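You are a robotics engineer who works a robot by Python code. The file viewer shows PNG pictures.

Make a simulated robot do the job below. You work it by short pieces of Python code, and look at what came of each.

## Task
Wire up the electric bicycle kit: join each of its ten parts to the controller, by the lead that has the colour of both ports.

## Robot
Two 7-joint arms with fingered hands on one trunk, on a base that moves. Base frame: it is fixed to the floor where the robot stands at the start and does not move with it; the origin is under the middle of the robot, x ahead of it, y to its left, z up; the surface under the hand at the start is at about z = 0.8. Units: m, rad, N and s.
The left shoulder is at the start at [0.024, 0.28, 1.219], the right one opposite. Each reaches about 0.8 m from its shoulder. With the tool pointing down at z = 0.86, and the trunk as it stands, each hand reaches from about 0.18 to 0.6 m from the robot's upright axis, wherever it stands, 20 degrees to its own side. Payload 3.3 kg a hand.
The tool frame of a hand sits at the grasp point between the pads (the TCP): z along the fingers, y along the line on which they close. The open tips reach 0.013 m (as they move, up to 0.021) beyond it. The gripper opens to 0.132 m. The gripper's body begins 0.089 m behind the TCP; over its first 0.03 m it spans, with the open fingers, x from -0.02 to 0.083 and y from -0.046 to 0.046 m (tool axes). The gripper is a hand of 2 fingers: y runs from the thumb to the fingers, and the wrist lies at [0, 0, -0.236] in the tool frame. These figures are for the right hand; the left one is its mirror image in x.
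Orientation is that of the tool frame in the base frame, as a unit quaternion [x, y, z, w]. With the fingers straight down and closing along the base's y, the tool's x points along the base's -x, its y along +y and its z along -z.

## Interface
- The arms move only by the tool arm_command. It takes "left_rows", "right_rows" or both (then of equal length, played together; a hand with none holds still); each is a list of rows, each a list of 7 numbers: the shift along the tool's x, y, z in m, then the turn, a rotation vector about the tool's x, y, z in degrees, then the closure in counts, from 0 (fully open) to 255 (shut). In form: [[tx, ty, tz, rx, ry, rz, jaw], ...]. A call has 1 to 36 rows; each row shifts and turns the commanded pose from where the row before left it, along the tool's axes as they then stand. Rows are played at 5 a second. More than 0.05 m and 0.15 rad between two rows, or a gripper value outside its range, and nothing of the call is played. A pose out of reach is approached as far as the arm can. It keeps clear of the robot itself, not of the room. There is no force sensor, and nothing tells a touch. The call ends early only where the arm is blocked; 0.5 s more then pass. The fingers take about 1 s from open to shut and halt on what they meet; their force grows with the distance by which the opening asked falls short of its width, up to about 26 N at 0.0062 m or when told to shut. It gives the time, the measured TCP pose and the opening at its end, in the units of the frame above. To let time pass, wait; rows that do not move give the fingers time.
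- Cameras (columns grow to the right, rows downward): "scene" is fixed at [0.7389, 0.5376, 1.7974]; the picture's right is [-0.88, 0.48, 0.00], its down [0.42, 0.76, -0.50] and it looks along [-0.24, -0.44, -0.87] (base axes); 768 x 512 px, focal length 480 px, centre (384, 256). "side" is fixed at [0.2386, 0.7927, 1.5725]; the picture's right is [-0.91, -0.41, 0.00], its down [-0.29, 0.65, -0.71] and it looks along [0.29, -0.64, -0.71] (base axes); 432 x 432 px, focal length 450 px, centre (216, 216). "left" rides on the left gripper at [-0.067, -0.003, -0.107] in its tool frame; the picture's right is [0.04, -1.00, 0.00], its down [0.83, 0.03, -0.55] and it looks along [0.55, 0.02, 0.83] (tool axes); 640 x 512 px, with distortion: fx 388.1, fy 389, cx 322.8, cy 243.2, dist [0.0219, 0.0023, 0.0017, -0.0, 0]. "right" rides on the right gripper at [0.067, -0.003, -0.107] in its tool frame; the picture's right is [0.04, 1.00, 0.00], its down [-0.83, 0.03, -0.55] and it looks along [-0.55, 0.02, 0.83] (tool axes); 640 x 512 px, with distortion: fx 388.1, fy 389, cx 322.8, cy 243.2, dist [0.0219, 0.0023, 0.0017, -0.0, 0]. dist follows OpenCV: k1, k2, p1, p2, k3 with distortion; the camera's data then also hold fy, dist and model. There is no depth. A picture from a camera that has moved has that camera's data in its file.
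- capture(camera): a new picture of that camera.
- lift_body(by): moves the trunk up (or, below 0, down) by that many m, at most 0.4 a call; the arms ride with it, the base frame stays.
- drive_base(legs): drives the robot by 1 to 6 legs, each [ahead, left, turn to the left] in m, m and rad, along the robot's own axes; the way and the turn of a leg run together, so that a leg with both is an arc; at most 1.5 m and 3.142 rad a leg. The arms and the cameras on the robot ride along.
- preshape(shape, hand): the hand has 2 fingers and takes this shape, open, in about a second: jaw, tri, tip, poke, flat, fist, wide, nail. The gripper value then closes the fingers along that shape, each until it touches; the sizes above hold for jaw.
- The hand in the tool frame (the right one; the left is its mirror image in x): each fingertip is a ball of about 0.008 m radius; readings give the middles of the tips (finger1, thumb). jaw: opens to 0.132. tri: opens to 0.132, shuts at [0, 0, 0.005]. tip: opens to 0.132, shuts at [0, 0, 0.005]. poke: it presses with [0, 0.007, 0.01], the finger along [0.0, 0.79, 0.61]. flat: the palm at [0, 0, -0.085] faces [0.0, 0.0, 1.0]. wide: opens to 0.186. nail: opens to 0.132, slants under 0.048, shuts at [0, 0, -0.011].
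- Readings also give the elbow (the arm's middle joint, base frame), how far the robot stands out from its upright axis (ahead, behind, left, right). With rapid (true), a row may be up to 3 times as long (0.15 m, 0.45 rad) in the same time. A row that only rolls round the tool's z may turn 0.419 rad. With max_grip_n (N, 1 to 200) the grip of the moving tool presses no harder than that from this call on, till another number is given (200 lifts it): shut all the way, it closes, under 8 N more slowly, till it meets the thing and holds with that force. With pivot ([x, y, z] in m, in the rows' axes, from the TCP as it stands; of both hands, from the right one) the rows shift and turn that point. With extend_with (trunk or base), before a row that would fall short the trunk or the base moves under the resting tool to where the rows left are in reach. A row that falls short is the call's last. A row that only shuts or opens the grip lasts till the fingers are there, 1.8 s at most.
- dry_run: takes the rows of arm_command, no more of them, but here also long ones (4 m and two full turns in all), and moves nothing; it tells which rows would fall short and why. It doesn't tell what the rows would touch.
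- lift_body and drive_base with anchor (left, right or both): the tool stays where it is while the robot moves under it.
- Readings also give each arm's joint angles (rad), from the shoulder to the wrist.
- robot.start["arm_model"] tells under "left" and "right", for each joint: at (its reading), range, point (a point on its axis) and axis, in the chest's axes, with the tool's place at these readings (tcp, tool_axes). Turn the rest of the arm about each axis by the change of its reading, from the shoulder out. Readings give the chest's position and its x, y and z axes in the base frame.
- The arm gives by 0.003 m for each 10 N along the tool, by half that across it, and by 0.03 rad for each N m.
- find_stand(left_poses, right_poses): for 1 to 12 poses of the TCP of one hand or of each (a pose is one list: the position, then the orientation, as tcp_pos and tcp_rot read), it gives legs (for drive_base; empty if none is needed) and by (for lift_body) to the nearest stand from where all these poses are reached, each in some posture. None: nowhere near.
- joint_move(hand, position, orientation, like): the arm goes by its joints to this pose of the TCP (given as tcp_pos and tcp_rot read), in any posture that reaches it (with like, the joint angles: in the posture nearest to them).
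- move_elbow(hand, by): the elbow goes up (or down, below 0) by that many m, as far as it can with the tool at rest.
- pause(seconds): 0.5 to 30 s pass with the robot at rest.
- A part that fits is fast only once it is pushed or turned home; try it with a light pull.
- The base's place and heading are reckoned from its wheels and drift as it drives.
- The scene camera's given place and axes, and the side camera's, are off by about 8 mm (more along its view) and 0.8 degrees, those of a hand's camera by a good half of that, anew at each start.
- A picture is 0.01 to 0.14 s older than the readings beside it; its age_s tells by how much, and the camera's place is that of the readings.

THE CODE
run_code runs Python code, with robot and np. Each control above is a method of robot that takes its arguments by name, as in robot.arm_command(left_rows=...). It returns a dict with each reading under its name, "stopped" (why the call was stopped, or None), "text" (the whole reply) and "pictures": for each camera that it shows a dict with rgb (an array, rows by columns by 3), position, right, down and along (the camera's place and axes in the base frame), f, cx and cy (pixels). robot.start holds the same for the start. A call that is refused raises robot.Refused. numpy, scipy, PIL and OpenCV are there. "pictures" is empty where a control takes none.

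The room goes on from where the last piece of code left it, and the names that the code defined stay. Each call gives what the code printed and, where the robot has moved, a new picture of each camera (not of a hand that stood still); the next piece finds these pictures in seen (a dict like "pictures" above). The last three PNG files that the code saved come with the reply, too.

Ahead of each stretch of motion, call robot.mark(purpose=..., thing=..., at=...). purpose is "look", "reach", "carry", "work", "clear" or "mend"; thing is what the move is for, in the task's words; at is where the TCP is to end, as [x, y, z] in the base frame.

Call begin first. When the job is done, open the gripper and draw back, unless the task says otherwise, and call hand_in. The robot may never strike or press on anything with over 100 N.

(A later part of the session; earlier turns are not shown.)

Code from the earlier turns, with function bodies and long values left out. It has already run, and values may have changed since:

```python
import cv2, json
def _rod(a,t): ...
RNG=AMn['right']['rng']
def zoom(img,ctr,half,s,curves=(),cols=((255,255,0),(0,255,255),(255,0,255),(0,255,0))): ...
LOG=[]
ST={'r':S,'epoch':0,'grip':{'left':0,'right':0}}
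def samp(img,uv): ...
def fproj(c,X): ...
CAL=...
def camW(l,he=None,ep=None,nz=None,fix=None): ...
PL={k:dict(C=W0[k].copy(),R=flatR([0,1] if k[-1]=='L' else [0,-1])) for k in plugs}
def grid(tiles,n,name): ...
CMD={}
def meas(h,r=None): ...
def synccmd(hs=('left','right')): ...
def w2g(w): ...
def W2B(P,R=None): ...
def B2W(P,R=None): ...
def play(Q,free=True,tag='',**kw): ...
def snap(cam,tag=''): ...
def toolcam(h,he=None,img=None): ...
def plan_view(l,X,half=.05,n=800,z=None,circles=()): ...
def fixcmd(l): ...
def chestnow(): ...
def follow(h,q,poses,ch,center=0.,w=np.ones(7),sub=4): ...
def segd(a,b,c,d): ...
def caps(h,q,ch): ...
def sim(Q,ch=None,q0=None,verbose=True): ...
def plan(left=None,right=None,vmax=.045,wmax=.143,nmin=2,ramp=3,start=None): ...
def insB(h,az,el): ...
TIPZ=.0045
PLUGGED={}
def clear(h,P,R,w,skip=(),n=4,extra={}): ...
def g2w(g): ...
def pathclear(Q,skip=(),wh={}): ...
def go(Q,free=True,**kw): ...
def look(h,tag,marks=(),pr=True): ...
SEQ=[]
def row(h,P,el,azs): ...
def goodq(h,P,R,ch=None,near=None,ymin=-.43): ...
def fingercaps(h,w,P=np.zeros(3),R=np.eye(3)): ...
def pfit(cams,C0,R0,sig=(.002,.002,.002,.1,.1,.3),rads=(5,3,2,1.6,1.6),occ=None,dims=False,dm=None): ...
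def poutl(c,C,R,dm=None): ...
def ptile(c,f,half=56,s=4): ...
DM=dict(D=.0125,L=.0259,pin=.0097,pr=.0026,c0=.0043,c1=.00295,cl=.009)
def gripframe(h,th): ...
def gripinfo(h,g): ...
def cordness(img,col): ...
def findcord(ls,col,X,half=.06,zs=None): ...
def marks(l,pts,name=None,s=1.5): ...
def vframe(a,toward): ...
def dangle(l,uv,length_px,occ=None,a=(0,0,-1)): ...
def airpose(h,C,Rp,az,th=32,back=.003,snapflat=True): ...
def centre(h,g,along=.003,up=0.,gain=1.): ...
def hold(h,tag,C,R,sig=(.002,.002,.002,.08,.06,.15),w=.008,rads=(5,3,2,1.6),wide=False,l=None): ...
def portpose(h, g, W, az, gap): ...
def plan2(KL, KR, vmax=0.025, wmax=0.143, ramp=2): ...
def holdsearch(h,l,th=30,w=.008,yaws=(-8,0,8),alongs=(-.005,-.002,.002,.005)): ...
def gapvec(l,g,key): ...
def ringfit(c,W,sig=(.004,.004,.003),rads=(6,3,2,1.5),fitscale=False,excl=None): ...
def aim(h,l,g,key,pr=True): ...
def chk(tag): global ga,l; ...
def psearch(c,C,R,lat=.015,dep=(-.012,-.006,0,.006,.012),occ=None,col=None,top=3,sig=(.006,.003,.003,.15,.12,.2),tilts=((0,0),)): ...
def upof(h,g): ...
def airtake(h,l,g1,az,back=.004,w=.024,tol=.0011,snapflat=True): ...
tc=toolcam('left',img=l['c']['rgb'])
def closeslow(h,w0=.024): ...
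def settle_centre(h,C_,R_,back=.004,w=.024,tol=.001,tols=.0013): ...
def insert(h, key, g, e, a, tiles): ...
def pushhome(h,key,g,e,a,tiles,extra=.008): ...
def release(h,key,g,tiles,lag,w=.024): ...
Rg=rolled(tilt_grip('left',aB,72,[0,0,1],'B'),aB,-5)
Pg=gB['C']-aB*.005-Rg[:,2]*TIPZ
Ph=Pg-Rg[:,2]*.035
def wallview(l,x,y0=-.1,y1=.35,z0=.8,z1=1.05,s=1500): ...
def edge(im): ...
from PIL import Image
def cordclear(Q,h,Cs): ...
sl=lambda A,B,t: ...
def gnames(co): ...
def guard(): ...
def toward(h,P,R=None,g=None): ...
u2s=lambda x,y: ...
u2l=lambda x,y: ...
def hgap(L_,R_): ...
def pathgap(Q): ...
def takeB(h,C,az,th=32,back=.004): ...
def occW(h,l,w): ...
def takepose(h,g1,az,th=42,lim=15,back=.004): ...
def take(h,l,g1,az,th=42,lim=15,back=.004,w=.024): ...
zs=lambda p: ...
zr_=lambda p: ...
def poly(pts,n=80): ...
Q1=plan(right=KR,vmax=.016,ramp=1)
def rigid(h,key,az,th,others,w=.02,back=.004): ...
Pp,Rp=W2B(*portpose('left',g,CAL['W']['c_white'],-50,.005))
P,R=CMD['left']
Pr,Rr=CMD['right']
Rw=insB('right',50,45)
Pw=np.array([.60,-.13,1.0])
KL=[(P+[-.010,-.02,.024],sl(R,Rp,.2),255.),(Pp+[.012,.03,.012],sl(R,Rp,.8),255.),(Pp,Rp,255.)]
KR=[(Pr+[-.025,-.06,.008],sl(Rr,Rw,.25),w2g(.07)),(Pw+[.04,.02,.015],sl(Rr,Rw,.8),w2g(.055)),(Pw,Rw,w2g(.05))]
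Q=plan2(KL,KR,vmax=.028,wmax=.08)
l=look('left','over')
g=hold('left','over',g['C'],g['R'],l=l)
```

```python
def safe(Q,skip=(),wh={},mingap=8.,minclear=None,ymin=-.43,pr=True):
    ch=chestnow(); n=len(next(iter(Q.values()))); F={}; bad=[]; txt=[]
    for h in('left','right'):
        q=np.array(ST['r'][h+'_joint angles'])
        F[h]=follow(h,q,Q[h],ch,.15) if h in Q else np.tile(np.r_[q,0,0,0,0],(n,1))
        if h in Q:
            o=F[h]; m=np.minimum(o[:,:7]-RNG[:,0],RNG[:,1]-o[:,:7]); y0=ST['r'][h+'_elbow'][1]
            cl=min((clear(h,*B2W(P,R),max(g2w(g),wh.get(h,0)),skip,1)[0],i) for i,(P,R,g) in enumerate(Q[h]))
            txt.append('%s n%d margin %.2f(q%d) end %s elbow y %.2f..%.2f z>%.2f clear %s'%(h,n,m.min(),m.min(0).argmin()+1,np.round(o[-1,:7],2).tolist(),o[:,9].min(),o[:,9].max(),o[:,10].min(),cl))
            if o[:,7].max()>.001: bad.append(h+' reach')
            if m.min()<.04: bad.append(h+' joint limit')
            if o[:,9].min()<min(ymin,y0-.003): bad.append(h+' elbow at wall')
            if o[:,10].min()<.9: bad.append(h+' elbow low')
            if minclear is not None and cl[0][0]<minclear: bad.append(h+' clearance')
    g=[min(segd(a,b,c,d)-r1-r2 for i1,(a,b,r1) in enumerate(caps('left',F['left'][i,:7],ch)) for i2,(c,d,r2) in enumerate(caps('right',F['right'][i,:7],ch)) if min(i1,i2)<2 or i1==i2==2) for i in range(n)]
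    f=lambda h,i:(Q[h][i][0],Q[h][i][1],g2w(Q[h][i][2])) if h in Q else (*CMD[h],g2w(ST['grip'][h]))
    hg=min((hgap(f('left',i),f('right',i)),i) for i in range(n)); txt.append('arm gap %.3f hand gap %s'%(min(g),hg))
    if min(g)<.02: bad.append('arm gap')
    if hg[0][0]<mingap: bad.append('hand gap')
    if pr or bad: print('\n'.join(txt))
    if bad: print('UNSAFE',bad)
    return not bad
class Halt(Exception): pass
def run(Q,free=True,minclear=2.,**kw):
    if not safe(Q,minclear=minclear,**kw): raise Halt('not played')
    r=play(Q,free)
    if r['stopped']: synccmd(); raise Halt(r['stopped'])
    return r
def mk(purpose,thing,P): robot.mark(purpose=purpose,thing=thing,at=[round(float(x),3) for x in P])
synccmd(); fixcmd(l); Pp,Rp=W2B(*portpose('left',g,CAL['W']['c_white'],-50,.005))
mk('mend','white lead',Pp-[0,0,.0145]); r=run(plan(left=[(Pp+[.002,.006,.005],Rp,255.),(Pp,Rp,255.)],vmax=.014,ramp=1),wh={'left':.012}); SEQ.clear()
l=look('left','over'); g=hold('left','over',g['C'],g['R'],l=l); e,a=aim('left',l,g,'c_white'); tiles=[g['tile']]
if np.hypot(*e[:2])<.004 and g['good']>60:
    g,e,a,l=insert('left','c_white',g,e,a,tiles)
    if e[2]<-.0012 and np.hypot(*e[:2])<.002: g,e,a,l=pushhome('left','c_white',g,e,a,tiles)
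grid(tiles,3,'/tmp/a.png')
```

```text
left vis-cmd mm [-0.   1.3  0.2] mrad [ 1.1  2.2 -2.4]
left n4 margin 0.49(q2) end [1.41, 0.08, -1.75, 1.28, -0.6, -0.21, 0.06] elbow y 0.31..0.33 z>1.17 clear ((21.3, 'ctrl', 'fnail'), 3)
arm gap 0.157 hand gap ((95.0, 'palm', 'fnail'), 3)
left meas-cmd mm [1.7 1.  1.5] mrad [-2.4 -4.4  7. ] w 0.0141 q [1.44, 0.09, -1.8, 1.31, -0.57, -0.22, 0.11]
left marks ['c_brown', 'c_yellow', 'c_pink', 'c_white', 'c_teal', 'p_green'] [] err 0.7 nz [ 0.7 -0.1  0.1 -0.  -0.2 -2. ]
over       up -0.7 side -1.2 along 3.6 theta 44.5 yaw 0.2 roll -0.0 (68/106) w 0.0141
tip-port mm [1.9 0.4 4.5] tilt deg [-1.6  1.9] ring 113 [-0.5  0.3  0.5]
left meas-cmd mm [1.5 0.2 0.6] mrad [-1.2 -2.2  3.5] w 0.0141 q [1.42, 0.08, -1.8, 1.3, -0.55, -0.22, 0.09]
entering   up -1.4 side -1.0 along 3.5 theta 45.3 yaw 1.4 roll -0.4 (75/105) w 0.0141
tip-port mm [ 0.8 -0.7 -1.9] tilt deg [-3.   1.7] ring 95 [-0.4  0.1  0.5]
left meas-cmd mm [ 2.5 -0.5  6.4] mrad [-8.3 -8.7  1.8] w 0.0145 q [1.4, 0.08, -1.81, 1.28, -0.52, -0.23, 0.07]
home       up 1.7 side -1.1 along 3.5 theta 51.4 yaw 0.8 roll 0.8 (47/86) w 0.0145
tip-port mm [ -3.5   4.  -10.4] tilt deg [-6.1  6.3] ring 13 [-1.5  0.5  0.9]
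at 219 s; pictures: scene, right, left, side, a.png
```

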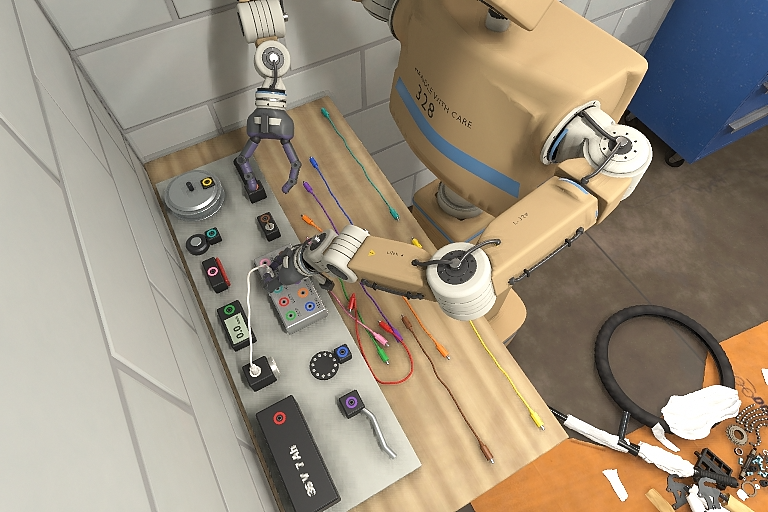

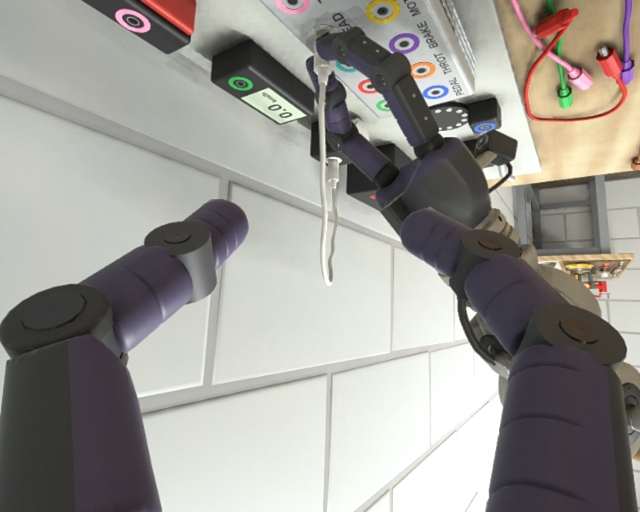

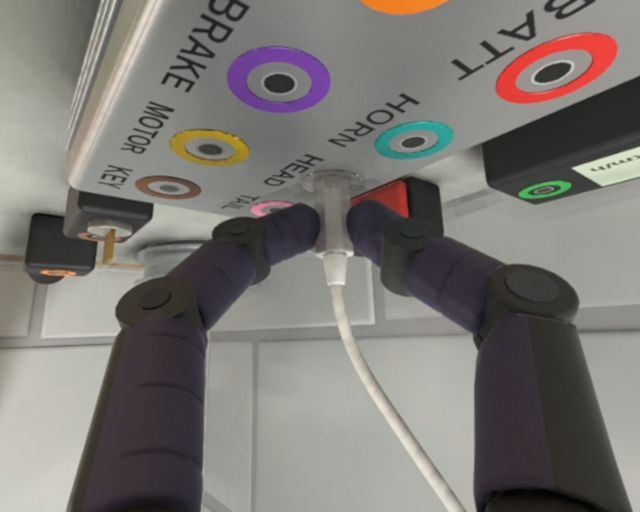

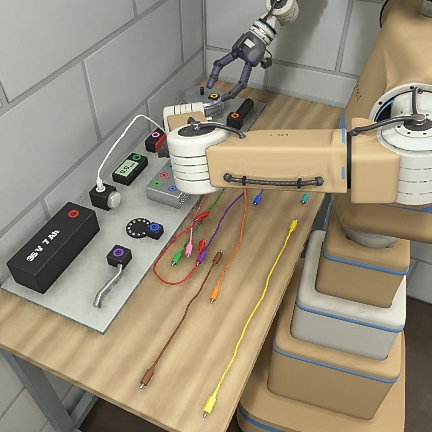

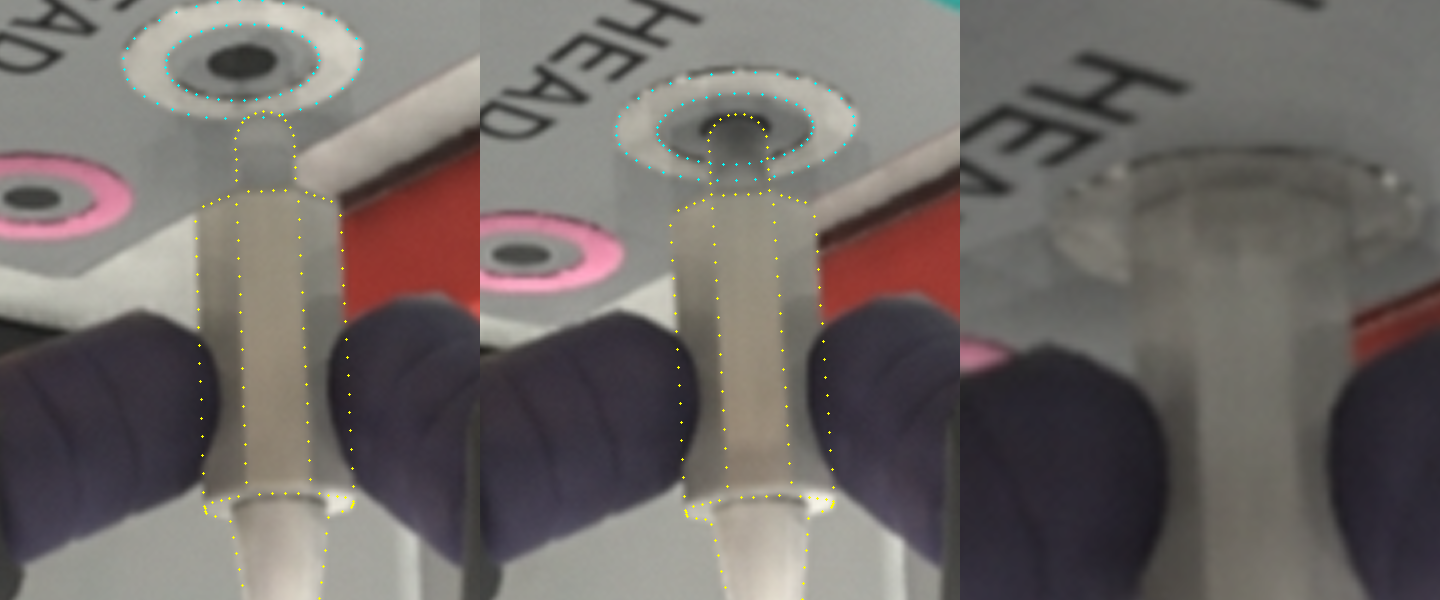

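```python
lag=meas('left')[0]-CMD['left'][0]; P,R=CMD['left']; tiles=[zoom(l['c']['rgb'],(325,215),(50,62.5),5)]; lag[:2]*=.5
r=play({'left':[(P+lag*.6,R,255.),(P+lag+[0,0,.003],R,255.)]},free=False); print(r['left_fingertips'])
l=look('left','pulled'); tiles.append(zoom(l['c']['rgb'],(325,215),(50,62.5),5)); lr=look('right','see')
def seated(l,key,half=(30,37.5),s=8):
    c=camW(l); W=CAL['W'][key]; C=W+[0,0,DM['L']/2]; return zoom(c['rgb'],fproj(c,C),half,s,[poutl(c,C,vframe([0,0,-1.],C-c['position']))[::3]])
tiles.append(cv2.resize(seated(lr,'c_white'),(500,625))); grid(tiles,3,'/tmp/a.png')
```

```text
left meas-cmd mm [ 0.4  0.1 -0.5] mrad [-1.2 -2.2  3.5] w 0.0139 q [1.4, 0.08, -1.81, 1.28, -0.54, -0.22, 0.08]
[[-0.0001, 0.0101, 0.0026], [-0.0003, -0.0124, 0.0025]]
left marks ['c_brown', 'c_yellow', 'c_purple', 'c_teal', 'c_red', 'p_green'] [] err 0.16 nz [ 1.2  0.9  0.8 -2.3 -0.4 -0.1]
right marks ['c_yellow', 'c_purple', 'c_orange', 'c_blue', 'p_pink', 'p_green', 'p_blue'] [] err 0.09 nz [ 1.1 -0.1 -0.6  0.3 -0.1 -1.3]
at 219 s; pictures: scene, side, a.png
```

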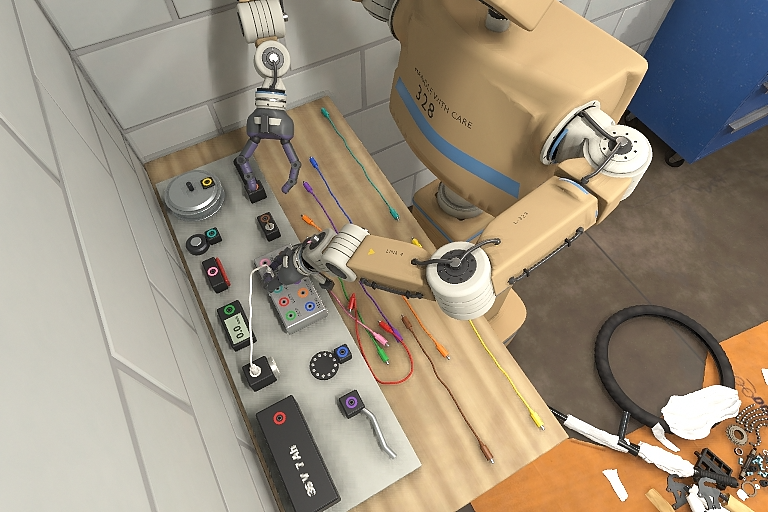

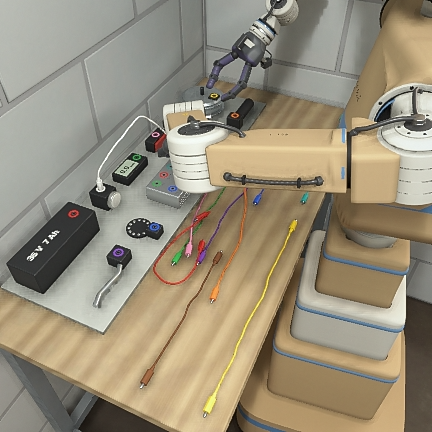

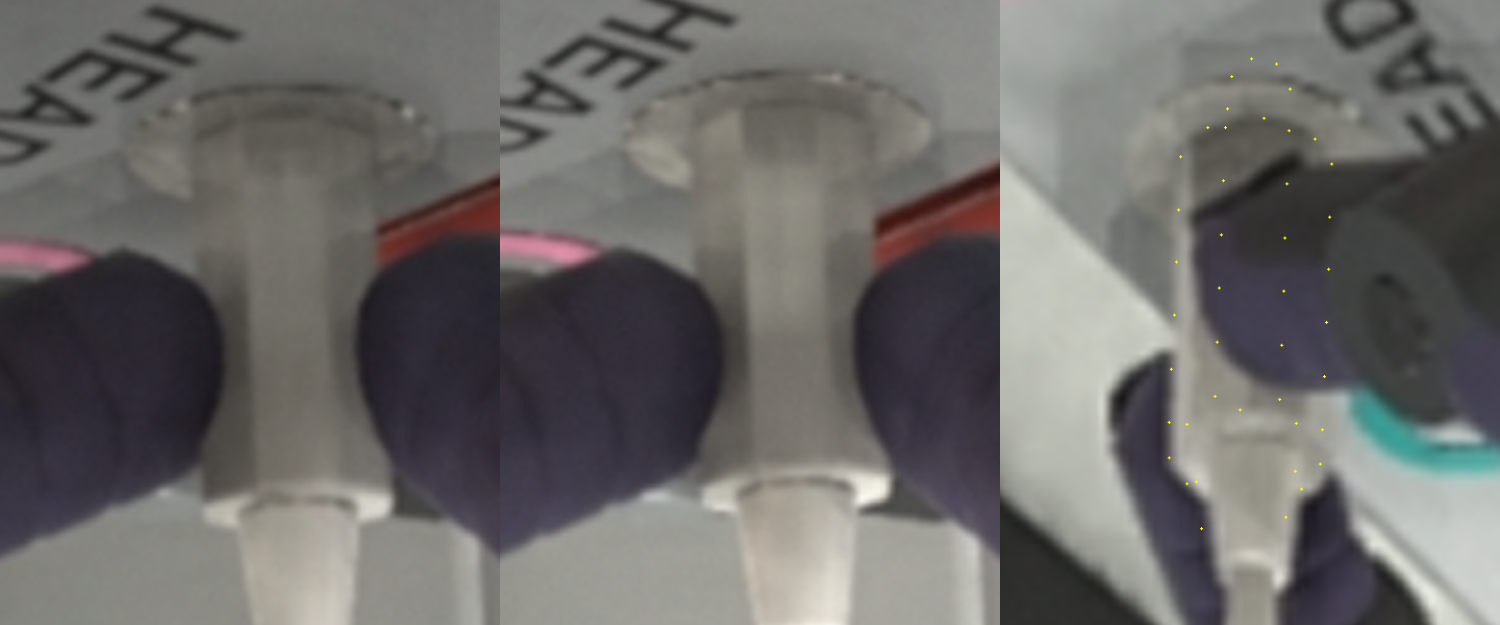

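```python
PLUGGED['c_white']=1
for w in(.009,.017):
  for th in(42,50,58,66,75):
    print(w,th,[(az,rigid('left','c_teal',az,th,['c_white','c_red'],w=w,back=.005)[0]) for az in(10,5,0,-5,-10,-15,-20)],rigid('left','c_teal',-5,th,['c_white','c_red'],w=w,back=.005)[1:])
for h,key in(('left','c_teal'),('left','c_red'),('right','c_teal'),('left','c_orange'),('right','c_yellow'),('right','c_purple'),('left','c_purple')):
    for th in(42,55,66):
        o=[]
        for az in (0,5,10):
            az*= -1 if h=='left' else 1
            q=goodq(h,*takeB(h,CAL['W'][key]+[0,0,.013],az,th)); o.append(None if q is None else (az,np.round(q,1).tolist(),round(float(np.minimum(q-RNG[:,0],RNG[:,1]-q).min()),2)))
        print(h,key,th,o[1],[None if x is None else x[2] for x in o])
print(RNG.T)
```

```text
0.009 42 [(10, -4.3), (5, -2.7), (0, -0.7), (-5, 1.2), (-10, 1.1), (-15, -0.7), (-20, -3.2)] ('c_white', 'body', 'fknuck')
0.009 50 [(10, -3.7), (5, -2.0), (0, -0.3), (-5, 1.7), (-10, 1.6), (-15, -0.7), (-20, -2.8)] ('c_white', 'body', 'fknuck')
0.009 58 [(10, -3.9), (5, -2.1), (0, 0.1), (-5, 2.5), (-10, 1.3), (-15, -0.3), (-20, -2.5)] ('c_white', 'body', 'fknuck')
0.009 66 [(10, -4.2), (5, -1.8), (0, 0.8), (-5, 3.4), (-10, 1.3), (-15, -0.7), (-20, -2.6)] ('c_white', 'body', 'fknuck')
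0.009 75 [(10, -3.6), (5, -0.9), (0, 1.8), (-5, 4.3), (-10, 1.8), (-15, -0.5), (-20, -2.7)] ('c_red', 'body', 'tknuck')
0.017 42 [(10, -7.4), (5, -5.3), (0, -2.7), (-5, -0.1), (-10, -1.9), (-15, -3.2), (-20, -4.5)] ('c_red', 'rel', 'tknuck')
0.017 50 [(10, -6.4), (5, -3.8), (0, -1.7), (-5, 0.5), (-10, -1.0), (-15, -3.3), (-20, -5.6)] ('c_red', 'body', 'tdist')
0.017 58 [(10, -5.2), (5, -3.7), (0, -1.3), (-5, 1.0), (-10, -0.9), (-15, -2.7), (-20, -5.3)] ('c_red', 'body', 'tdist')
0.017 66 [(10, -6.0), (5, -3.5), (0, -0.7), (-5, 1.4), (-10, -1.0), (-15, -3.2), (-20, -5.0)] ('c_red', 'body', 'tdist')
0.017 75 [(10, -5.5), (5, -2.5), (0, 0.1), (-5, 1.7), (-10, -0.5), (-15, -3.1), (-20, -5.6)] ('c_red', 'body', 'tdist')
left c_teal 42 (-5, [0.8, -0.1, -1.1, 1.4, -0.2, -1.3, -0.4], 0.34) [0.31, 0.34, 0.36]
left c_teal 55 (-5, [0.9, 0.1, -1.6, 1.5, 0.1, -1.2, -0.2], 0.45) [0.4, 0.45, 0.51]
left c_teal 66 (-5, [0.6, -0.1, -1.4, 1.3, 0.9, -0.8, -1.2], 0.34) [0.33, 0.34, 0.41]
left c_red 42 (-5, [0.7, 0.0, -1.0, 1.5, -0.3, -1.3, -0.4], 0.43) [0.4, 0.43, 0.44]
left c_red 55 (-5, [0.9, 0.2, -1.6, 1.6, 0.1, -1.2, -0.2], 0.57) [0.52, 0.57, 0.62]
left c_red 66 (-5, [0.6, 0.1, -1.4, 1.5, 0.9, -0.8, -1.2], 0.46) [0.43, 0.46, 0.52]
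right c_teal 42 (5, [0.7, 0.1, -1.1, 1.5, -0.1, -1.5, -0.3], 0.46) [0.43, 0.46, 0.49]
right c_teal 55 (5, [1.0, 0.1, -1.6, 1.6, -0.0, -1.5, 0.1], 0.54) [0.47, 0.54, 0.6]
right c_teal 66 (5, [1.2, 0.0, -2.0, 1.5, 0.0, -1.5, 0.5], 0.45) [0.41, 0.45, 0.46]
left c_orange 42 (-5, [0.6, 0.1, -1.1, 1.7, -0.2, -1.4, -0.4], 0.49) [0.47, 0.49, 0.5]
left c_orange 55 (-5, [1.0, 0.2, -1.7, 1.7, 0.0, -1.3, 0.0], 0.61) [0.55, 0.61, 0.67]
left c_orange 66 (-5, [0.5, 0.1, -1.5, 1.6, 1.1, -0.8, -1.3], 0.38) [0.4, 0.38, 0.47]
right c_yellow 42 (5, [0.7, 0.2, -1.2, 1.8, -0.1, -1.6, -0.2], 0.38) [0.33, 0.38, 0.44]
right c_yellow 55 (5, [1.0, 0.3, -1.7, 1.8, -0.2, -1.6, 0.3], 0.4) [0.33, 0.4, 0.48]
right c_yellow 66 (5, [1.2, 0.1, -2.1, 1.8, -0.2, -1.7, 0.7], 0.32) [0.26, 0.32, 0.39]
right c_purple 42 (5, [0.7, 0.1, -1.2, 1.7, -0.1, -1.6, -0.2], 0.39) [0.34, 0.39, 0.44]
right c_purple 55 (5, [1.0, 0.1, -1.7, 1.7, -0.1, -1.6, 0.2], 0.4) [0.34, 0.4, 0.48]
right c_purple 66 (5, [1.2, 0.0, -2.0, 1.6, -0.1, -1.7, 0.6], 0.34) [0.28, 0.34, 0.41]
left c_purple 42 (-5, [0.7, 0.0, -1.2, 1.6, -0.2, -1.4, -0.4], 0.4) [0.37, 0.4, 0.42]
left c_purple 55 (-5, [1.0, 0.1, -1.7, 1.6, 0.0, -1.4, 0.0], 0.49) [0.43, 0.49, 0.55]
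left c_purple 66 (-5, [1.3, -0.1, -2.2, 1.6, 0.1, -1.4, 0.4], 0.35) [0.32, 0.35, 0.46]
[[-1.15192 -0.40143 -2.56563  0.03491 -1.46608 -2.00713 -3.00197]
 [ 2.96706  2.56563  2.56563  2.51327  1.46608  2.00713  3.00197]]
at 219 s; pictures: none, as the robot has not moved
```

```python
print({(x['r'].get('left_shape'),x['r'].get('right_shape')) for x in LOG})
print([(round(x['r']['t']),x['cam'],x['tag'],x['r']['left_width'],x['r']['right_width']) for x in LOG if x['tag'] and x['cam'] in('left','right')][:140])
print(np.round(Rg,2),np.round(Pg,4),np.round(Ph,4))
ls=snap('scene'); Image.fromarray(plan_view(ls,(.56,.17),half=.2,n=900)).save('/tmp/a.png')
```

```text
{('jaw', 'jaw'), ('nail', 'jaw')}
[(0, 'right', 'start', 0.1322, 0.1319), (0, 'left', 'start', 0.1322, 0.1319), (4, 'right', 'drive', 0.1322, 0.1319), (4, 'left', 'drive', 0.1322, 0.1319), (7, 'left', 'hover pink_R', 0.0251, 0.1319), (10, 'left', 'at pink_R', 0.0153, 0.1319), (11, 'left', 'above pink_R', 0.0145, 0.1319), (12, 'left', 'at pink_R 2', 0.0165, 0.1319), (13, 'left', 'at pink_R 3', 0.0138, 0.1319), (13, 'left', 'closed pink_R', 0.0078, 0.1319), (14, 'left', 'lifted pink_R', 0.006, 0.1319), (14, 'right', 'watch', 0.006, 0.1319), (14, 'left', 'lifted 2', 0.006, 0.1319), (22, 'right', 'after drop', 0.0, 0.0511), (22, 'left', 'after drop', 0.0, 0.0511), (25, 'right', 'nails jaw', 0.0127, 0.0511), (25, 'left', 'nails jaw', 0.0127, 0.0511), (28, 'right', 'nails nail', 0.0205, 0.0511), (28, 'left', 'nails nail', 0.0205, 0.0511), (35, 'left', 'hover pink_R b', 0.0131, 0.0512), (35, 'right', 'wait', 0.0131, 0.0512), (38, 'left', 'dragged', 0.0, 0.0512), (40, 'left', 'at pink_R c', 0.0149, 0.0512), (40, 'left', 'closed', 0.0097, 0.0512), (41, 'left', 'lifted', 0.0097, 0.0512), (44, 'left', 'held 2s', 0.0097,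 0.0512), (49, 'right', 'drop2', 0.0002, 0.0512), (49, 'left', 'drop2', 0.0002, 0.0512), (56, 'right', 'hover red_L', 0.0492, 0.0202), (57, 'right', 'at red_L', 0.0492, 0.0183), (57, 'right', 'open', 0.0492, 0.0183), (58, 'right', 'closed', 0.0492, 0.0131), (59, 'right', 'up 1cm', 0.0492, 0.0124), (60, 'right', 'z+0.04', 0.0492, 0.0123), (62, 'right', 'z+0.09', 0.0492, 0.012), (63, 'right', 'z+0.15', 0.0492, 0.0119), (63, 'right', 'ctx', 0.0492, 0.0119), (63, 'right', 'start', 0.0492, 0.0119), (67, 'right', 'row9', 0.0492, 0.0119), (71, 'right', 'row17', 0.0492, 0.01), (71, 'right', 'rest0', 0.0492, 0.01), (71, 'right', 'rest1', 0.0492, 0.01), (71, 'left', 'hang', 0.0492, 0.01), (71, 'right', 'drop3', 0.0492, 0.01), (78, 'left', 'hover white_R', 0.0202, 0.0294), (80, 'left', 'at white_R', 0.0164, 0.0294), (80, 'left', 'lower', 0.0152, 0.0294), (81, 'left', 'shut', 0.0079, 0.0294), (83, 'left', 'up', 0.0068, 0.0294), (83, 'left', 'up+1s', 0.0068, 0.0294), (87, 'left', 'hang', 0.0071, 0.0294), (87, 'left', 'hang+1s', 0.0071, 0.0294), (94, 'right', 'hang0', 0.007, 0.0294), (94, 'right', 'hang1', 0.007, 0.0294), (94, 'right', 'hang2', 0.007, 0.0294), (94, 'right', 'hang0', 0.007, 0.0294), (94, 'left', 'h', 0.007, 0.0294), (94, 'right', 'hang1', 0.007, 0.0294), (94, 'right', 'hang2', 0.007, 0.0294), (94, 'left', 'h', 0.007, 0.0294), (94, 'right', 'hang3', 0.007, 0.0294), (94, 'right', 'hang4', 0.007, 0.0294), (94, 'left', 'h', 0.007, 0.0294), (94, 'right', 'hang5', 0.007, 0.0294), (94, 'right', 'drop4', 0.007, 0.0294), (94, 'right', 'white fallen', 0.007, 0.0294), (104, 'left', 'hover white_L', 0.0221, 0.0294), (104, 'right', 'watch', 0.0221, 0.0294), (105, 'left', 'at white_L', 0.0185, 0.0294), (105, 'right', 'watch', 0.0185, 0.0294), (105, 'left', 'open', 0.0185, 0.0294), (106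, 'left', 'shut', 0.0092, 0.0294), (111, 'left', 'raised', 0.0092, 0.0294), (111, 'right', 'cord', 0.0092, 0.0294), (114, 'left', 'back', 0.0092, 0.0488), (114, 'right', 'cord', 0.0092, 0.0488), (116, 'right', 'ring open', 0.0092, 0.0397), (119, 'right', 'ring shut', 0.0092, 0.0), (119, 'left', 'ringed', 0.0092, 0.0), (123, 'left', 'lowered', 0.0, 0.0), (123, 'left', 'dangle', 0.0, 0.0), (123, 'left', 'dangle', 0.0, 0.0), (123, 'left', 'dangle', 0.0, 0.0), (127, 'left', 'around', 0.0243, 0.0), (127, 'left', 'around2', 0.0243, 0.0), (128, 'left', 'centred', 0.0179, 0.0), (129, 'left', 'shut', 0.0072, 0.0), (129, 'left', 'shut2', 0.0072, 0.0), (133, 'left', 'over port', 0.0078, 0.0), (138, 'left', 'slack', 0.0086, 0.0), (140, 'left', 'at hole', 0.0087, 0.0), (141, 'left', 'entering', 0.0086, 0.0), (142, 'left', 'home', 0.009, 0.0), (143, 'left', 'home2', 0.0093, 0.0), (144, 'left', 'home3', 0.0095, 0.0), (146, 'left', 'let go', 0.0241, 0.0), (147, 'left', 'shut', 0.0082, 0.0), (148, 'left', 'press', 0.0084, 0.0), (150, 'left', 'pull', 0.0078, 0.0), (150, 'left', 'other', 0.0078, 0.0), (154, 'left', 'pre', 0.0237, 0.0), (154, 'left', 'pre', 0.0237, 0.0), (156, 'left', 'around', 0.0237, 0.0), (157, 'left', 'shut', 0.007, 0.0), (157, 'left', 'state', 0.007, 0.0), (158, 'left', 'around', 0.0141, 0.0), (160, 'left', 'around', 0.0251, 0.0), (160, 'left', 'around', 0.0251, 0.0), (160, 'left', 'watch', 0.0251, 0.0), (160, 'left', 'watch', 0.0251, 0.0), (160, 'left', 'watch', 0.0251, 0.0), (160, 'left', 'watch', 0.0251, 0.0), (160, 'left', 'watch', 0.0251, 0.0), (160, 'left', 'watch', 0.0251, 0.0), (162, 'left', 'shut', 0.016, 0.0), (162, 'left', 'shut2', 0.016, 0.0), (165, 'left', 'over port', 0.0162, 0.0), (166, 'left', 'entering', 0.0163, 0.0), (167, 'left', 'home', 0.017, 0.0),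 (170, 'left', 'pulled', 0.0169, 0.0), (178, 'left', 'hover red', 0.0236, 0.0503), (178, 'right', 'watch', 0.0236, 0.0503), (181, 'right', 'prehook', 0.0236, 0.0264), (181, 'left', 'wait', 0.0236, 0.0264), (185, 'right', 'hooked', 0.0236, 0.0), (189, 'left', 'dangle', 0.0236, 0.0), (189, 'left', 'dangle', 0.0236, 0.0), (189, 'right', 'hang', 0.0236, 0.0), (193, 'left', 'dangle', 0.0236, 0.0), (196, 'left', 'around', 0.0236, 0.0), (198, 'left', 'around', 0.0236, 0.0), (200, 'left', 'shut', 0.0122, 0.0), (202, 'left', 'over', 0.0121, 0.0), (203, 'left', 'entering', 0.0121, 0.0), (204, 'left', 'home', 0.0133, 0.0), (205, 'left', 'pulled', 0.0133, 0.0), (206, 'left', 'let go', 0.0262, 0.0), (206, 'left', 'second', 0.0262, 0.0), (208, 'left', 'dangle', 0.0249, 0.0), (209, 'left', 'around', 0.0249, 0.0)]
[[-0.59 -0.8   0.04]
 [-0.8   0.59 -0.09]
 [ 0.05 -0.08 -1.  ]] [0.5811 0.1152 0.8168] [0.5798 0.1182 0.8516]
at 219 s; pictures: a.png
```

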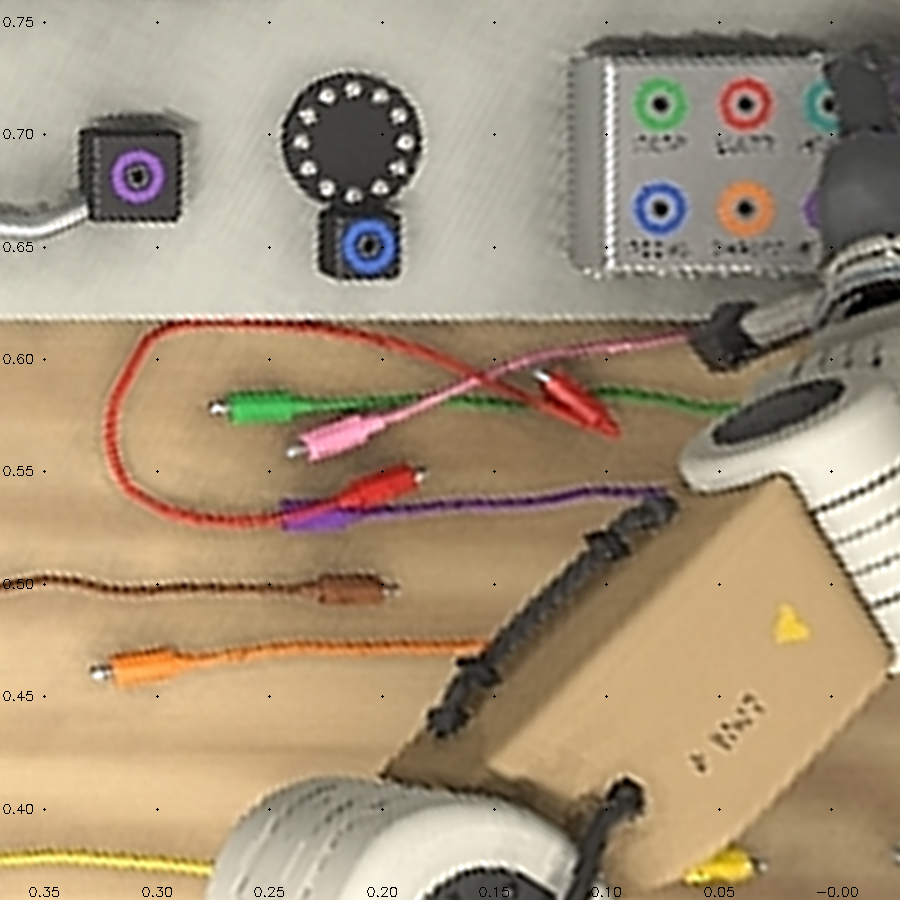

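```python
def backdir(R): f=R[:,2]*[1,1,0]; return -f/np.linalg.norm(f)
P,R=CMD['left']; P=P-[0,0,.001]; b=backdir(R); Pr,Rr=CMD['right']; Rw=insB('right',55,45); Pw=np.array([.615,0.,.965]); g26=w2g(.028); g24=w2g(.024)
mk('clear','white lead',P+b*.03); play({'left':[(P,R,g26)]},free=False); synccmd()
KL=[(P+b*.03+[0,0,.008],R,g26),(np.array([.645,.095,.915]),sl(R,Rg,.35),g24),(np.array([.59,.122,.89]),sl(R,Rg,.85),g24),(Ph,Rg,g24)]
KR=[(Pr+[0,.004,0],Rr,w2g(.05)),(Pr+[-.003,.035,-.012],sl(Rr,Rw,.4),w2g(.05)),(Pw+[.005,-.02,.012],Rw,w2g(.05)),(Pw,Rw,w2g(.05))]
Q=plan2(KL,KR,vmax=.03); mk('reach','red lead',Pg); r=run(Q,skip=('red_R',))
l=look('left','hover red'); c=camW(l); gB=psearch(c,PL['red_R']['C'],PL['red_R']['R'],lat=.006,dep=(-.003,0,.003),col='red'); print(np.round(gB['C'],4),np.round(gB['R'][:,2],2),gB['good'],gB['n']); grid([ptile(c,gB,60,5)],1,'/tmp/a.png')
```

```text
left meas-cmd mm [0.5 1.2 0.1] mrad [-0.5 -2.5  1.8] w 0.0289 q [1.4, 0.08, -1.81, 1.29, -0.54, -0.23, 0.08]
left n14 margin 0.45(q5) end [1.69, 0.05, -2.04, 1.53, -1.02, 0.1, -0.85] elbow y 0.31..0.39 z>1.16 clear ((8.6, 'c_white', 'tball'), 0)
right n14 margin 0.22(q4) end [1.67, 0.55, -1.85, 2.21, -0.71, -0.61, 0.58] elbow y -0.48..-0.37 z>1.24 clear ((79.7, 'c_white.cord', 'tnail'), 13)
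arm gap 0.101 hand gap ((59.7, 'palm', 'fnail'), 13)
left meas-cmd mm [-0.  -0.1 -0.2] mrad [0.1 5.  1.8] w 0.0242 q [1.76, 0.02, -2.15, 1.57, -0.9, 0.15, -0.77]
right meas-cmd mm [-0.4  1.8 -0.1] mrad [ 1.1  4.  -0. ] w 0.0506 q [1.85, 0.48, -2.1, 2.23, -0.5, -0.61, 0.64]
left marks [] [] err 0 nz [0. 0. 0. 0. 0. 0.]
[0.5848 0.1184 0.8099] [ 0.61  0.7  -0.37] 76 135
at 224 s; pictures: scene, right, left, side, a.png
```

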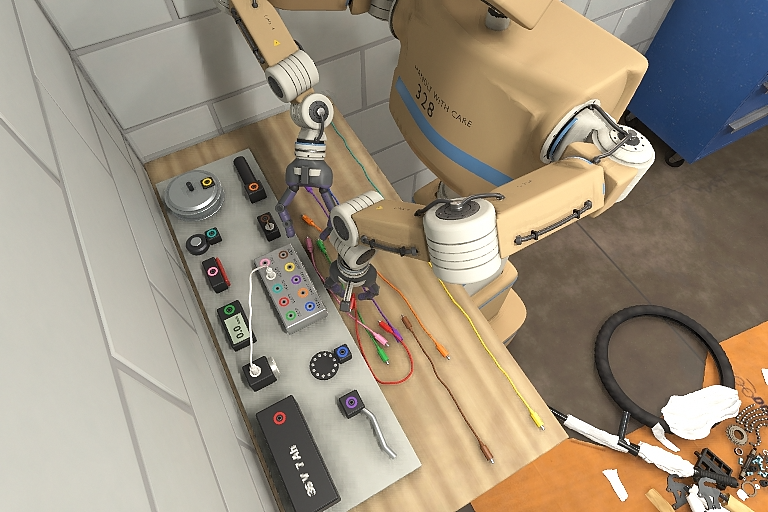

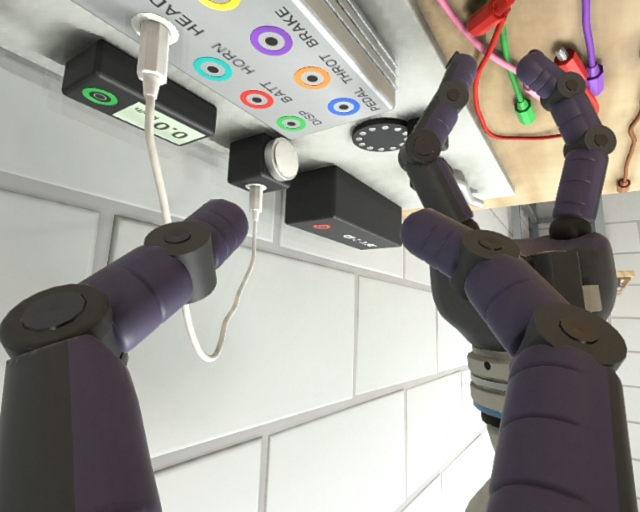

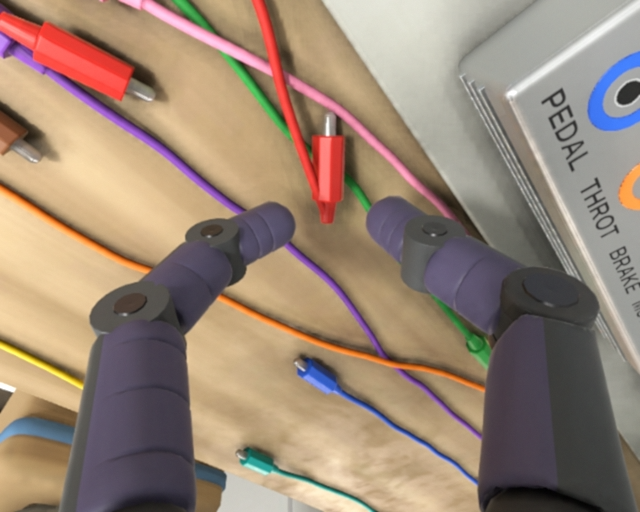

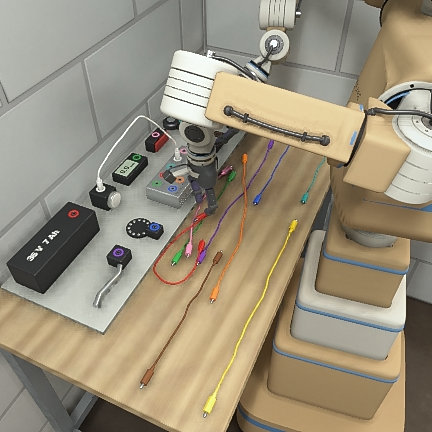

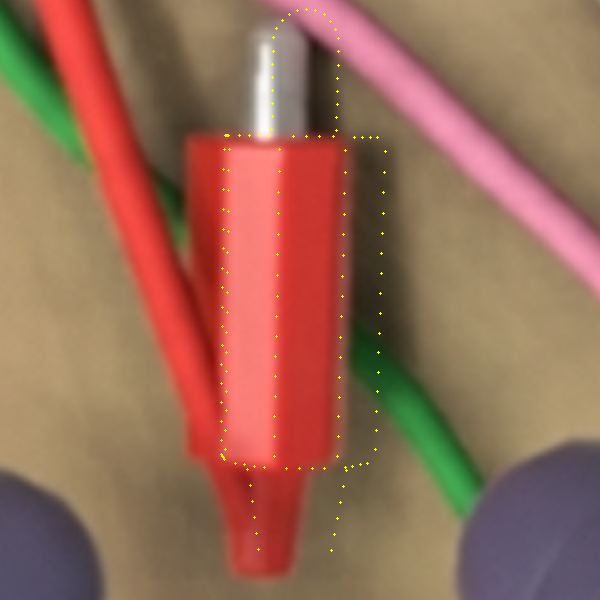

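```python
def colscore(c,g,col,occ=None):
    m=c.get('_m',{}).get(col)
    if m is None: m=cv2.GaussianBlur(cordness(c['rgb'],col).astype(np.float32),(0,0),.8); c.setdefault('_m',{})[col]=m
    a=g['R'][:,2]; s=np.cross(a,g['C']-c['position']); s/=np.linalg.norm(s); t=np.linspace(-.0105,.0105,11)[:,None]*a; M=np.repeat(m[...,None],3,2); v=[]
    for off in(-.0085,-.005,.005,.0085):
        X=g['C']+t+s*off; x=np.minimum(samp(M,fproj(c,X))[:,0]*2,1)
        if occ is not None:
            d=X-c['position']; Ln=np.linalg.norm(d,axis=1); d/=Ln[:,None]; q=occ[:,:3]-c['position']; al=d@q.T; ds=np.sqrt(np.maximum((q**2).sum(1)-al**2,0)); k=~((ds<occ[:,3]+.0005)&(al<Ln[:,None]+.004)).any(1); x=x[k] if k.sum()>1 else x
        v.append(x.mean())
    return min(v[1],v[2])-.5*(v[0]+v[3])
def pfind(c,C,R,col,occ=None,lat=.012,dep=(-.008,0,.008),sig=(.006,.003,.003,.15,.12,.2),tilts=((0,0),),pr=True):
    g0=psearch(c,C,R,lat=lat,dep=dep,occ=occ,col=col,top=2,sig=sig,tilts=tilts); best=(g0['good']*(.3+max(colscore(c,g0,col,occ),0)),g0)
    for dy in(-.003,-.0015,.0015,.003):
        for ro in(0,22):
            g=pfit([c],g0['C']+vframe(g0['R'][:,2],c['position']-g0['C'])[:,1]*dy,g0['R']@_rod(np.array([0,0,1.]),np.radians(ro)),sig,rads=(3.5,2,1.6),occ=occ); s=g['good']*(.3+max(colscore(c,g,col,occ),0))
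            if s>best[0]: best=(s,g)
    g=best[1]; g['c']=c; g['cs']=colscore(c,g,col,occ)
    if pr: print(col,'C',np.round(g['C'],4),'axis',np.round(g['R'][:,2],2),'%d/%d'%(g['good'],g['n']),'col %.2f'%g['cs'])
    return g
gB=pfind(c,PL['red_R']['C'],PL['red_R']['R'],'red',lat=.006,dep=(-.003,0,.003))
lr=look('right','see'); cr_=camW(lr); g2=pfit([c,cr_],gB['C'],gB['R'],(.004,.003,.003,.1,.1,.2),rads=(3,2,1.6)); print(np.round(g2['C'],4),np.round(g2['R'][:,2],2),g2['good'],g2['n'])
grid([ptile(c,gB,60,4),ptile(cr_,g2,40,6)],2,'/tmp/a.png'); print(np.round(Rg.T@(gB['C']-Pg)*1e3,1),np.round(Rg.T@gB['R'][:,2],2))
```

```text
red C [0.5828 0.12   0.8097] axis [ 0.62  0.7  -0.35] 91/132 col 0.73
right marks ['c_purple', 'c_orange', 'c_blue', 'c_teal', 'c_red', 'c_green', 'p_green'] [] err 0.06 nz [ 0.6 -2.  -1.4 -1.2 -0.7 -1. ]
[0.5828 0.1197 0.809 ] [ 0.62  0.7  -0.34] 140 251
[-5.3  2.1  6.7] [-0.95 -0.06  0.31]
at 224 s; pictures: a.png
```

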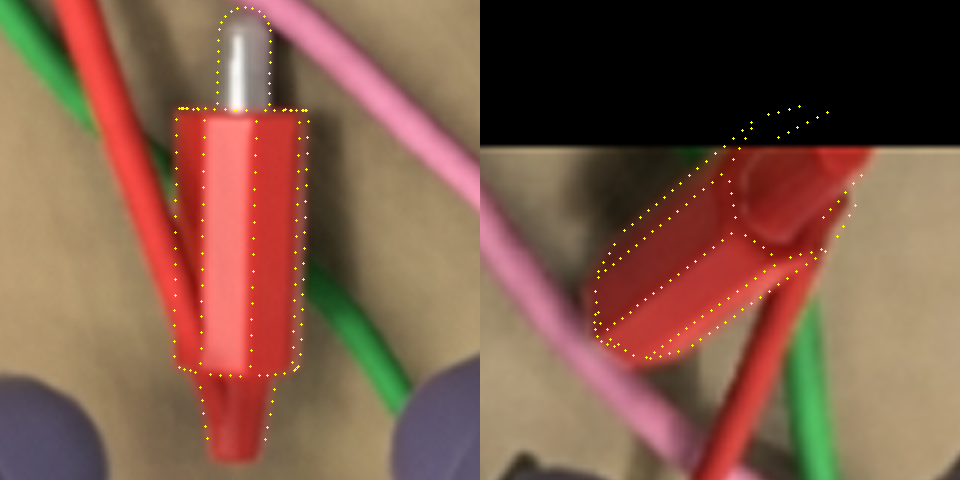

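```python
Xg=gB['C']-gB['R'][:,2]*.0055; Pg=W2B(Xg)-Rg[:,2]*TIPZ; P,R=CMD['left']; print(np.round(Pg,4))
mk('reach','red lead',Pg); r=run(plan(left=[(Pg+[0,0,.012],Rg,g24),(Pg,Rg,g24)],vmax=.012,ramp=1),free=False,minclear=0,skip=('red_R',),pr=False); SEQ.clear()
l=snap('left','at'); tc=toolcam('left',img=l['c']['rgb']); g=pfind(tc,Rg.T@(gB['C']-Pg),Rg.T@gB['R'],'red',occ=fingercaps('left',.024),lat=.004,dep=(0,)); print(gripinfo('left',g)); SEQ.append(ptile(tc,g,(36,60),3))
if abs(upof('left',g))<.002 and abs(g['C'][1])<.0025:
    closeslow('left',.024); g=hold('left','shut',g['C'],g['R'])
grid(SEQ,3,'/tmp/a.png')
```

```text
[0.5793 0.1166 0.8161]
left n4 margin 0.40(q3) end [1.65, 0.0, -2.17, 1.49, -0.89, 0.09, -0.83] elbow y 0.29..0.30 z>1.23 clear ((-0.6, 'table', 'fnail'), 3)
arm gap 0.085 hand gap ((58.2, 'palm', 'fnail'), 0)
UNSAFE ['left clearance']
Traceback (most recent call last):
  File "code200", line 2, in <module>
    mk('reach','red lead',Pg); r=run(plan(left=[(Pg+[0,0,.012],Rg,g24),(Pg,Rg,g24)],vmax=.012,ramp=1),free=False,minclear=0,skip=('red_R',),pr=False); SEQ.clear()
                                 ~~~^^^^^^^^^^^^^^^^^^^^^^^^^^^^^^^^^^^^^^^^^^^^^^^^^^^^^^^^^^^^^^^^^^^^^^^^^^^^^^^^^^^^^^^^^^^^^^^^^^^^^^^^^^^^^^^^^
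  File "code194", line 25, in run
    if not safe(Q,minclear=minclear,**kw): raise Halt('not played')
                                           ^^^^^^^^^^^^^^^^^^^^^^^^
Halt: not played
at 224 s; pictures: none, as the robot has not moved
```

```python
Pg=Pg+[0,0,.0008]; r=run(plan(left=[(Pg+[0,0,.012],Rg,g24),(Pg,Rg,g24)],vmax=.012,ramp=1),free=False,minclear=0,skip=('red_R',),pr=False); SEQ.clear()
l=snap('left','at'); tc=toolcam('left',img=l['c']['rgb']); g=pfind(tc,Rg.T@(gB['C']-Pg),Rg.T@gB['R'],'red',occ=fingercaps('left',.024),lat=.004,dep=(0,)); print(gripinfo('left',g)); SEQ.append(ptile(tc,g,(36,60),3))
if abs(upof('left',g))<.0022 and abs(g['C'][1])<.0025:
    closeslow('left',.024); g=hold('left','shut',g['C'],g['R'])
grid(SEQ,3,'/tmp/a.png')
```

```text
left meas-cmd mm [ 1.  -0.3 -0.7] mrad [0.1 5.  1.8] w 0.0242 q [1.68, -0.01, -2.19, 1.5, -0.86, 0.11, -0.81]
red C [-0.0048 -0.0017  0.0065] axis [-0.94 -0.07  0.34] 75/147 col 0.73
up -0.3 side -1.7 along 5.3 theta 70.3 yaw -3.8 roll 13.0 (75/147)
left meas-cmd mm [ 1.  -0.1 -0.6] mrad [0.1 5.  1.8] w 0.0139 q [1.68, -0.01, -2.19, 1.5, -0.86, 0.1, -0.8]
shut       up 0.5 side -1.1 along 4.7 theta 70.8 yaw -1.4 roll 6.3 (61/123) w 0.0139
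at 227 s; pictures: scene, left, side, a.png
```

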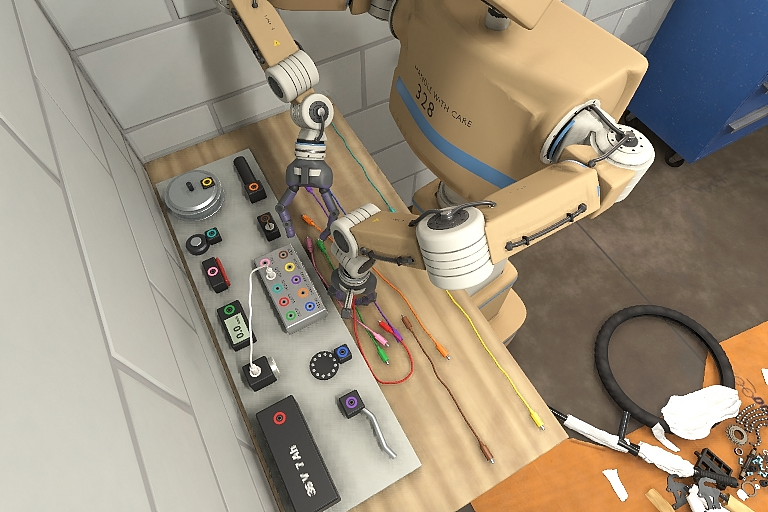

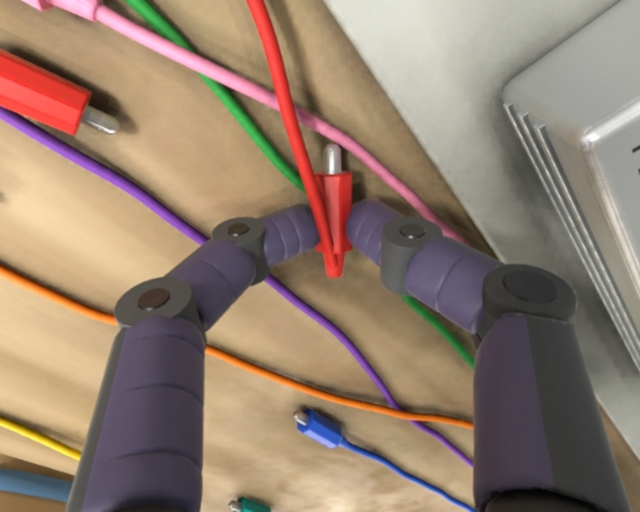

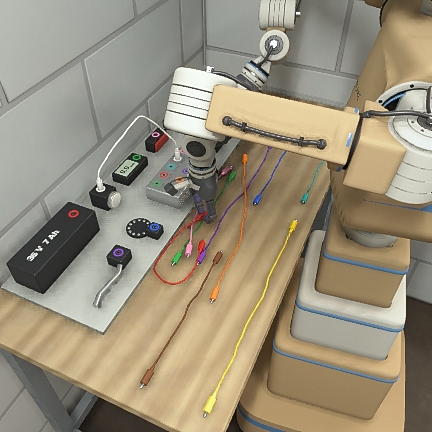

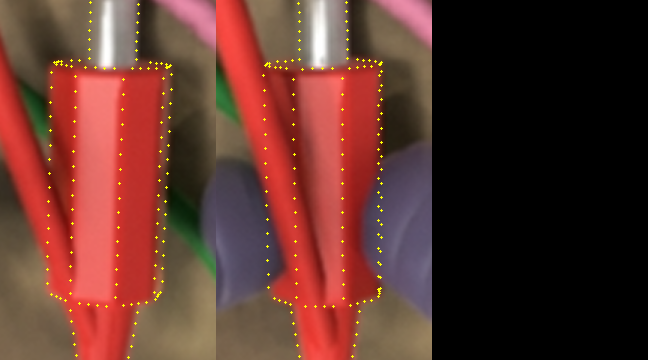

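```python
P,R=CMD['left']; Pr,Rr=CMD['right']; RL1=insB('left',-65,66); PL1=np.array([.60,.20,1.005]); Rring=insB('right',58,45); Xr=np.array([.597,.20,.90]); Ppre=Xr-Rring[:,2]*.05
KL=[(P+[.002,.006,.03],R,255.),(np.array([.592,.165,.925]),sl(R,RL1,.45),255.),(PL1+[0,-.004,-.015],sl(R,RL1,.92),255.),(PL1,RL1,255.)]
KR=[(Pr,Rr,w2g(.05)),(Pr+[-.006,.03,-.005],Rr,w2g(.048)),(Ppre+[.004,-.04,.008],Rring,w2g(.046)),(Ppre,Rring,w2g(.045))]
Q=plan2(KL,KR,vmax=.028,wmax=.11); mk('carry','red lead',PL1); PL['red_R']['gone']=True; r=run(Q,skip=('red_R',),wh={'left':.012},minclear=0); SEQ.clear(); g=hold('left','raised',g['C'],g['R'])
```

```text
left n14 margin 0.39(q3) end [1.88, 0.66, -1.76, 1.88, -1.07, 0.22, 0.03] elbow y 0.30..0.46 z>1.24 clear ((11.7, 'table', 'fnail'), 0)
right n14 margin 0.29(q4) end [1.54, -0.05, -1.79, 1.75, -0.78, -0.67, 0.69] elbow y -0.36..-0.20 z>1.20 clear ((79.7, 'c_white.cord', 'tnail'), 0)
arm gap 0.071 hand gap ((54.5, 'fknuck', 'fknuck'), 11)
left meas-cmd mm [-0.2 -0.4 -0.5] mrad [-0.1  2.7 -5.8] w 0.0136 q [1.97, 0.64, -1.84, 1.9, -1.01, 0.26, 0.08]
right meas-cmd mm [-0.1  0.9 -1.7] mrad [-4.8  0.5 -4.6] w 0.0448 q [1.75, -0.12, -1.97, 1.78, -0.67, -0.59, 0.89]
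raised     up -0.9 side -1.1 along 4.6 theta 71.1 yaw -0.6 roll -0.4 (62/114) w 0.0136
at 231 s; pictures: scene, right, left, side
```

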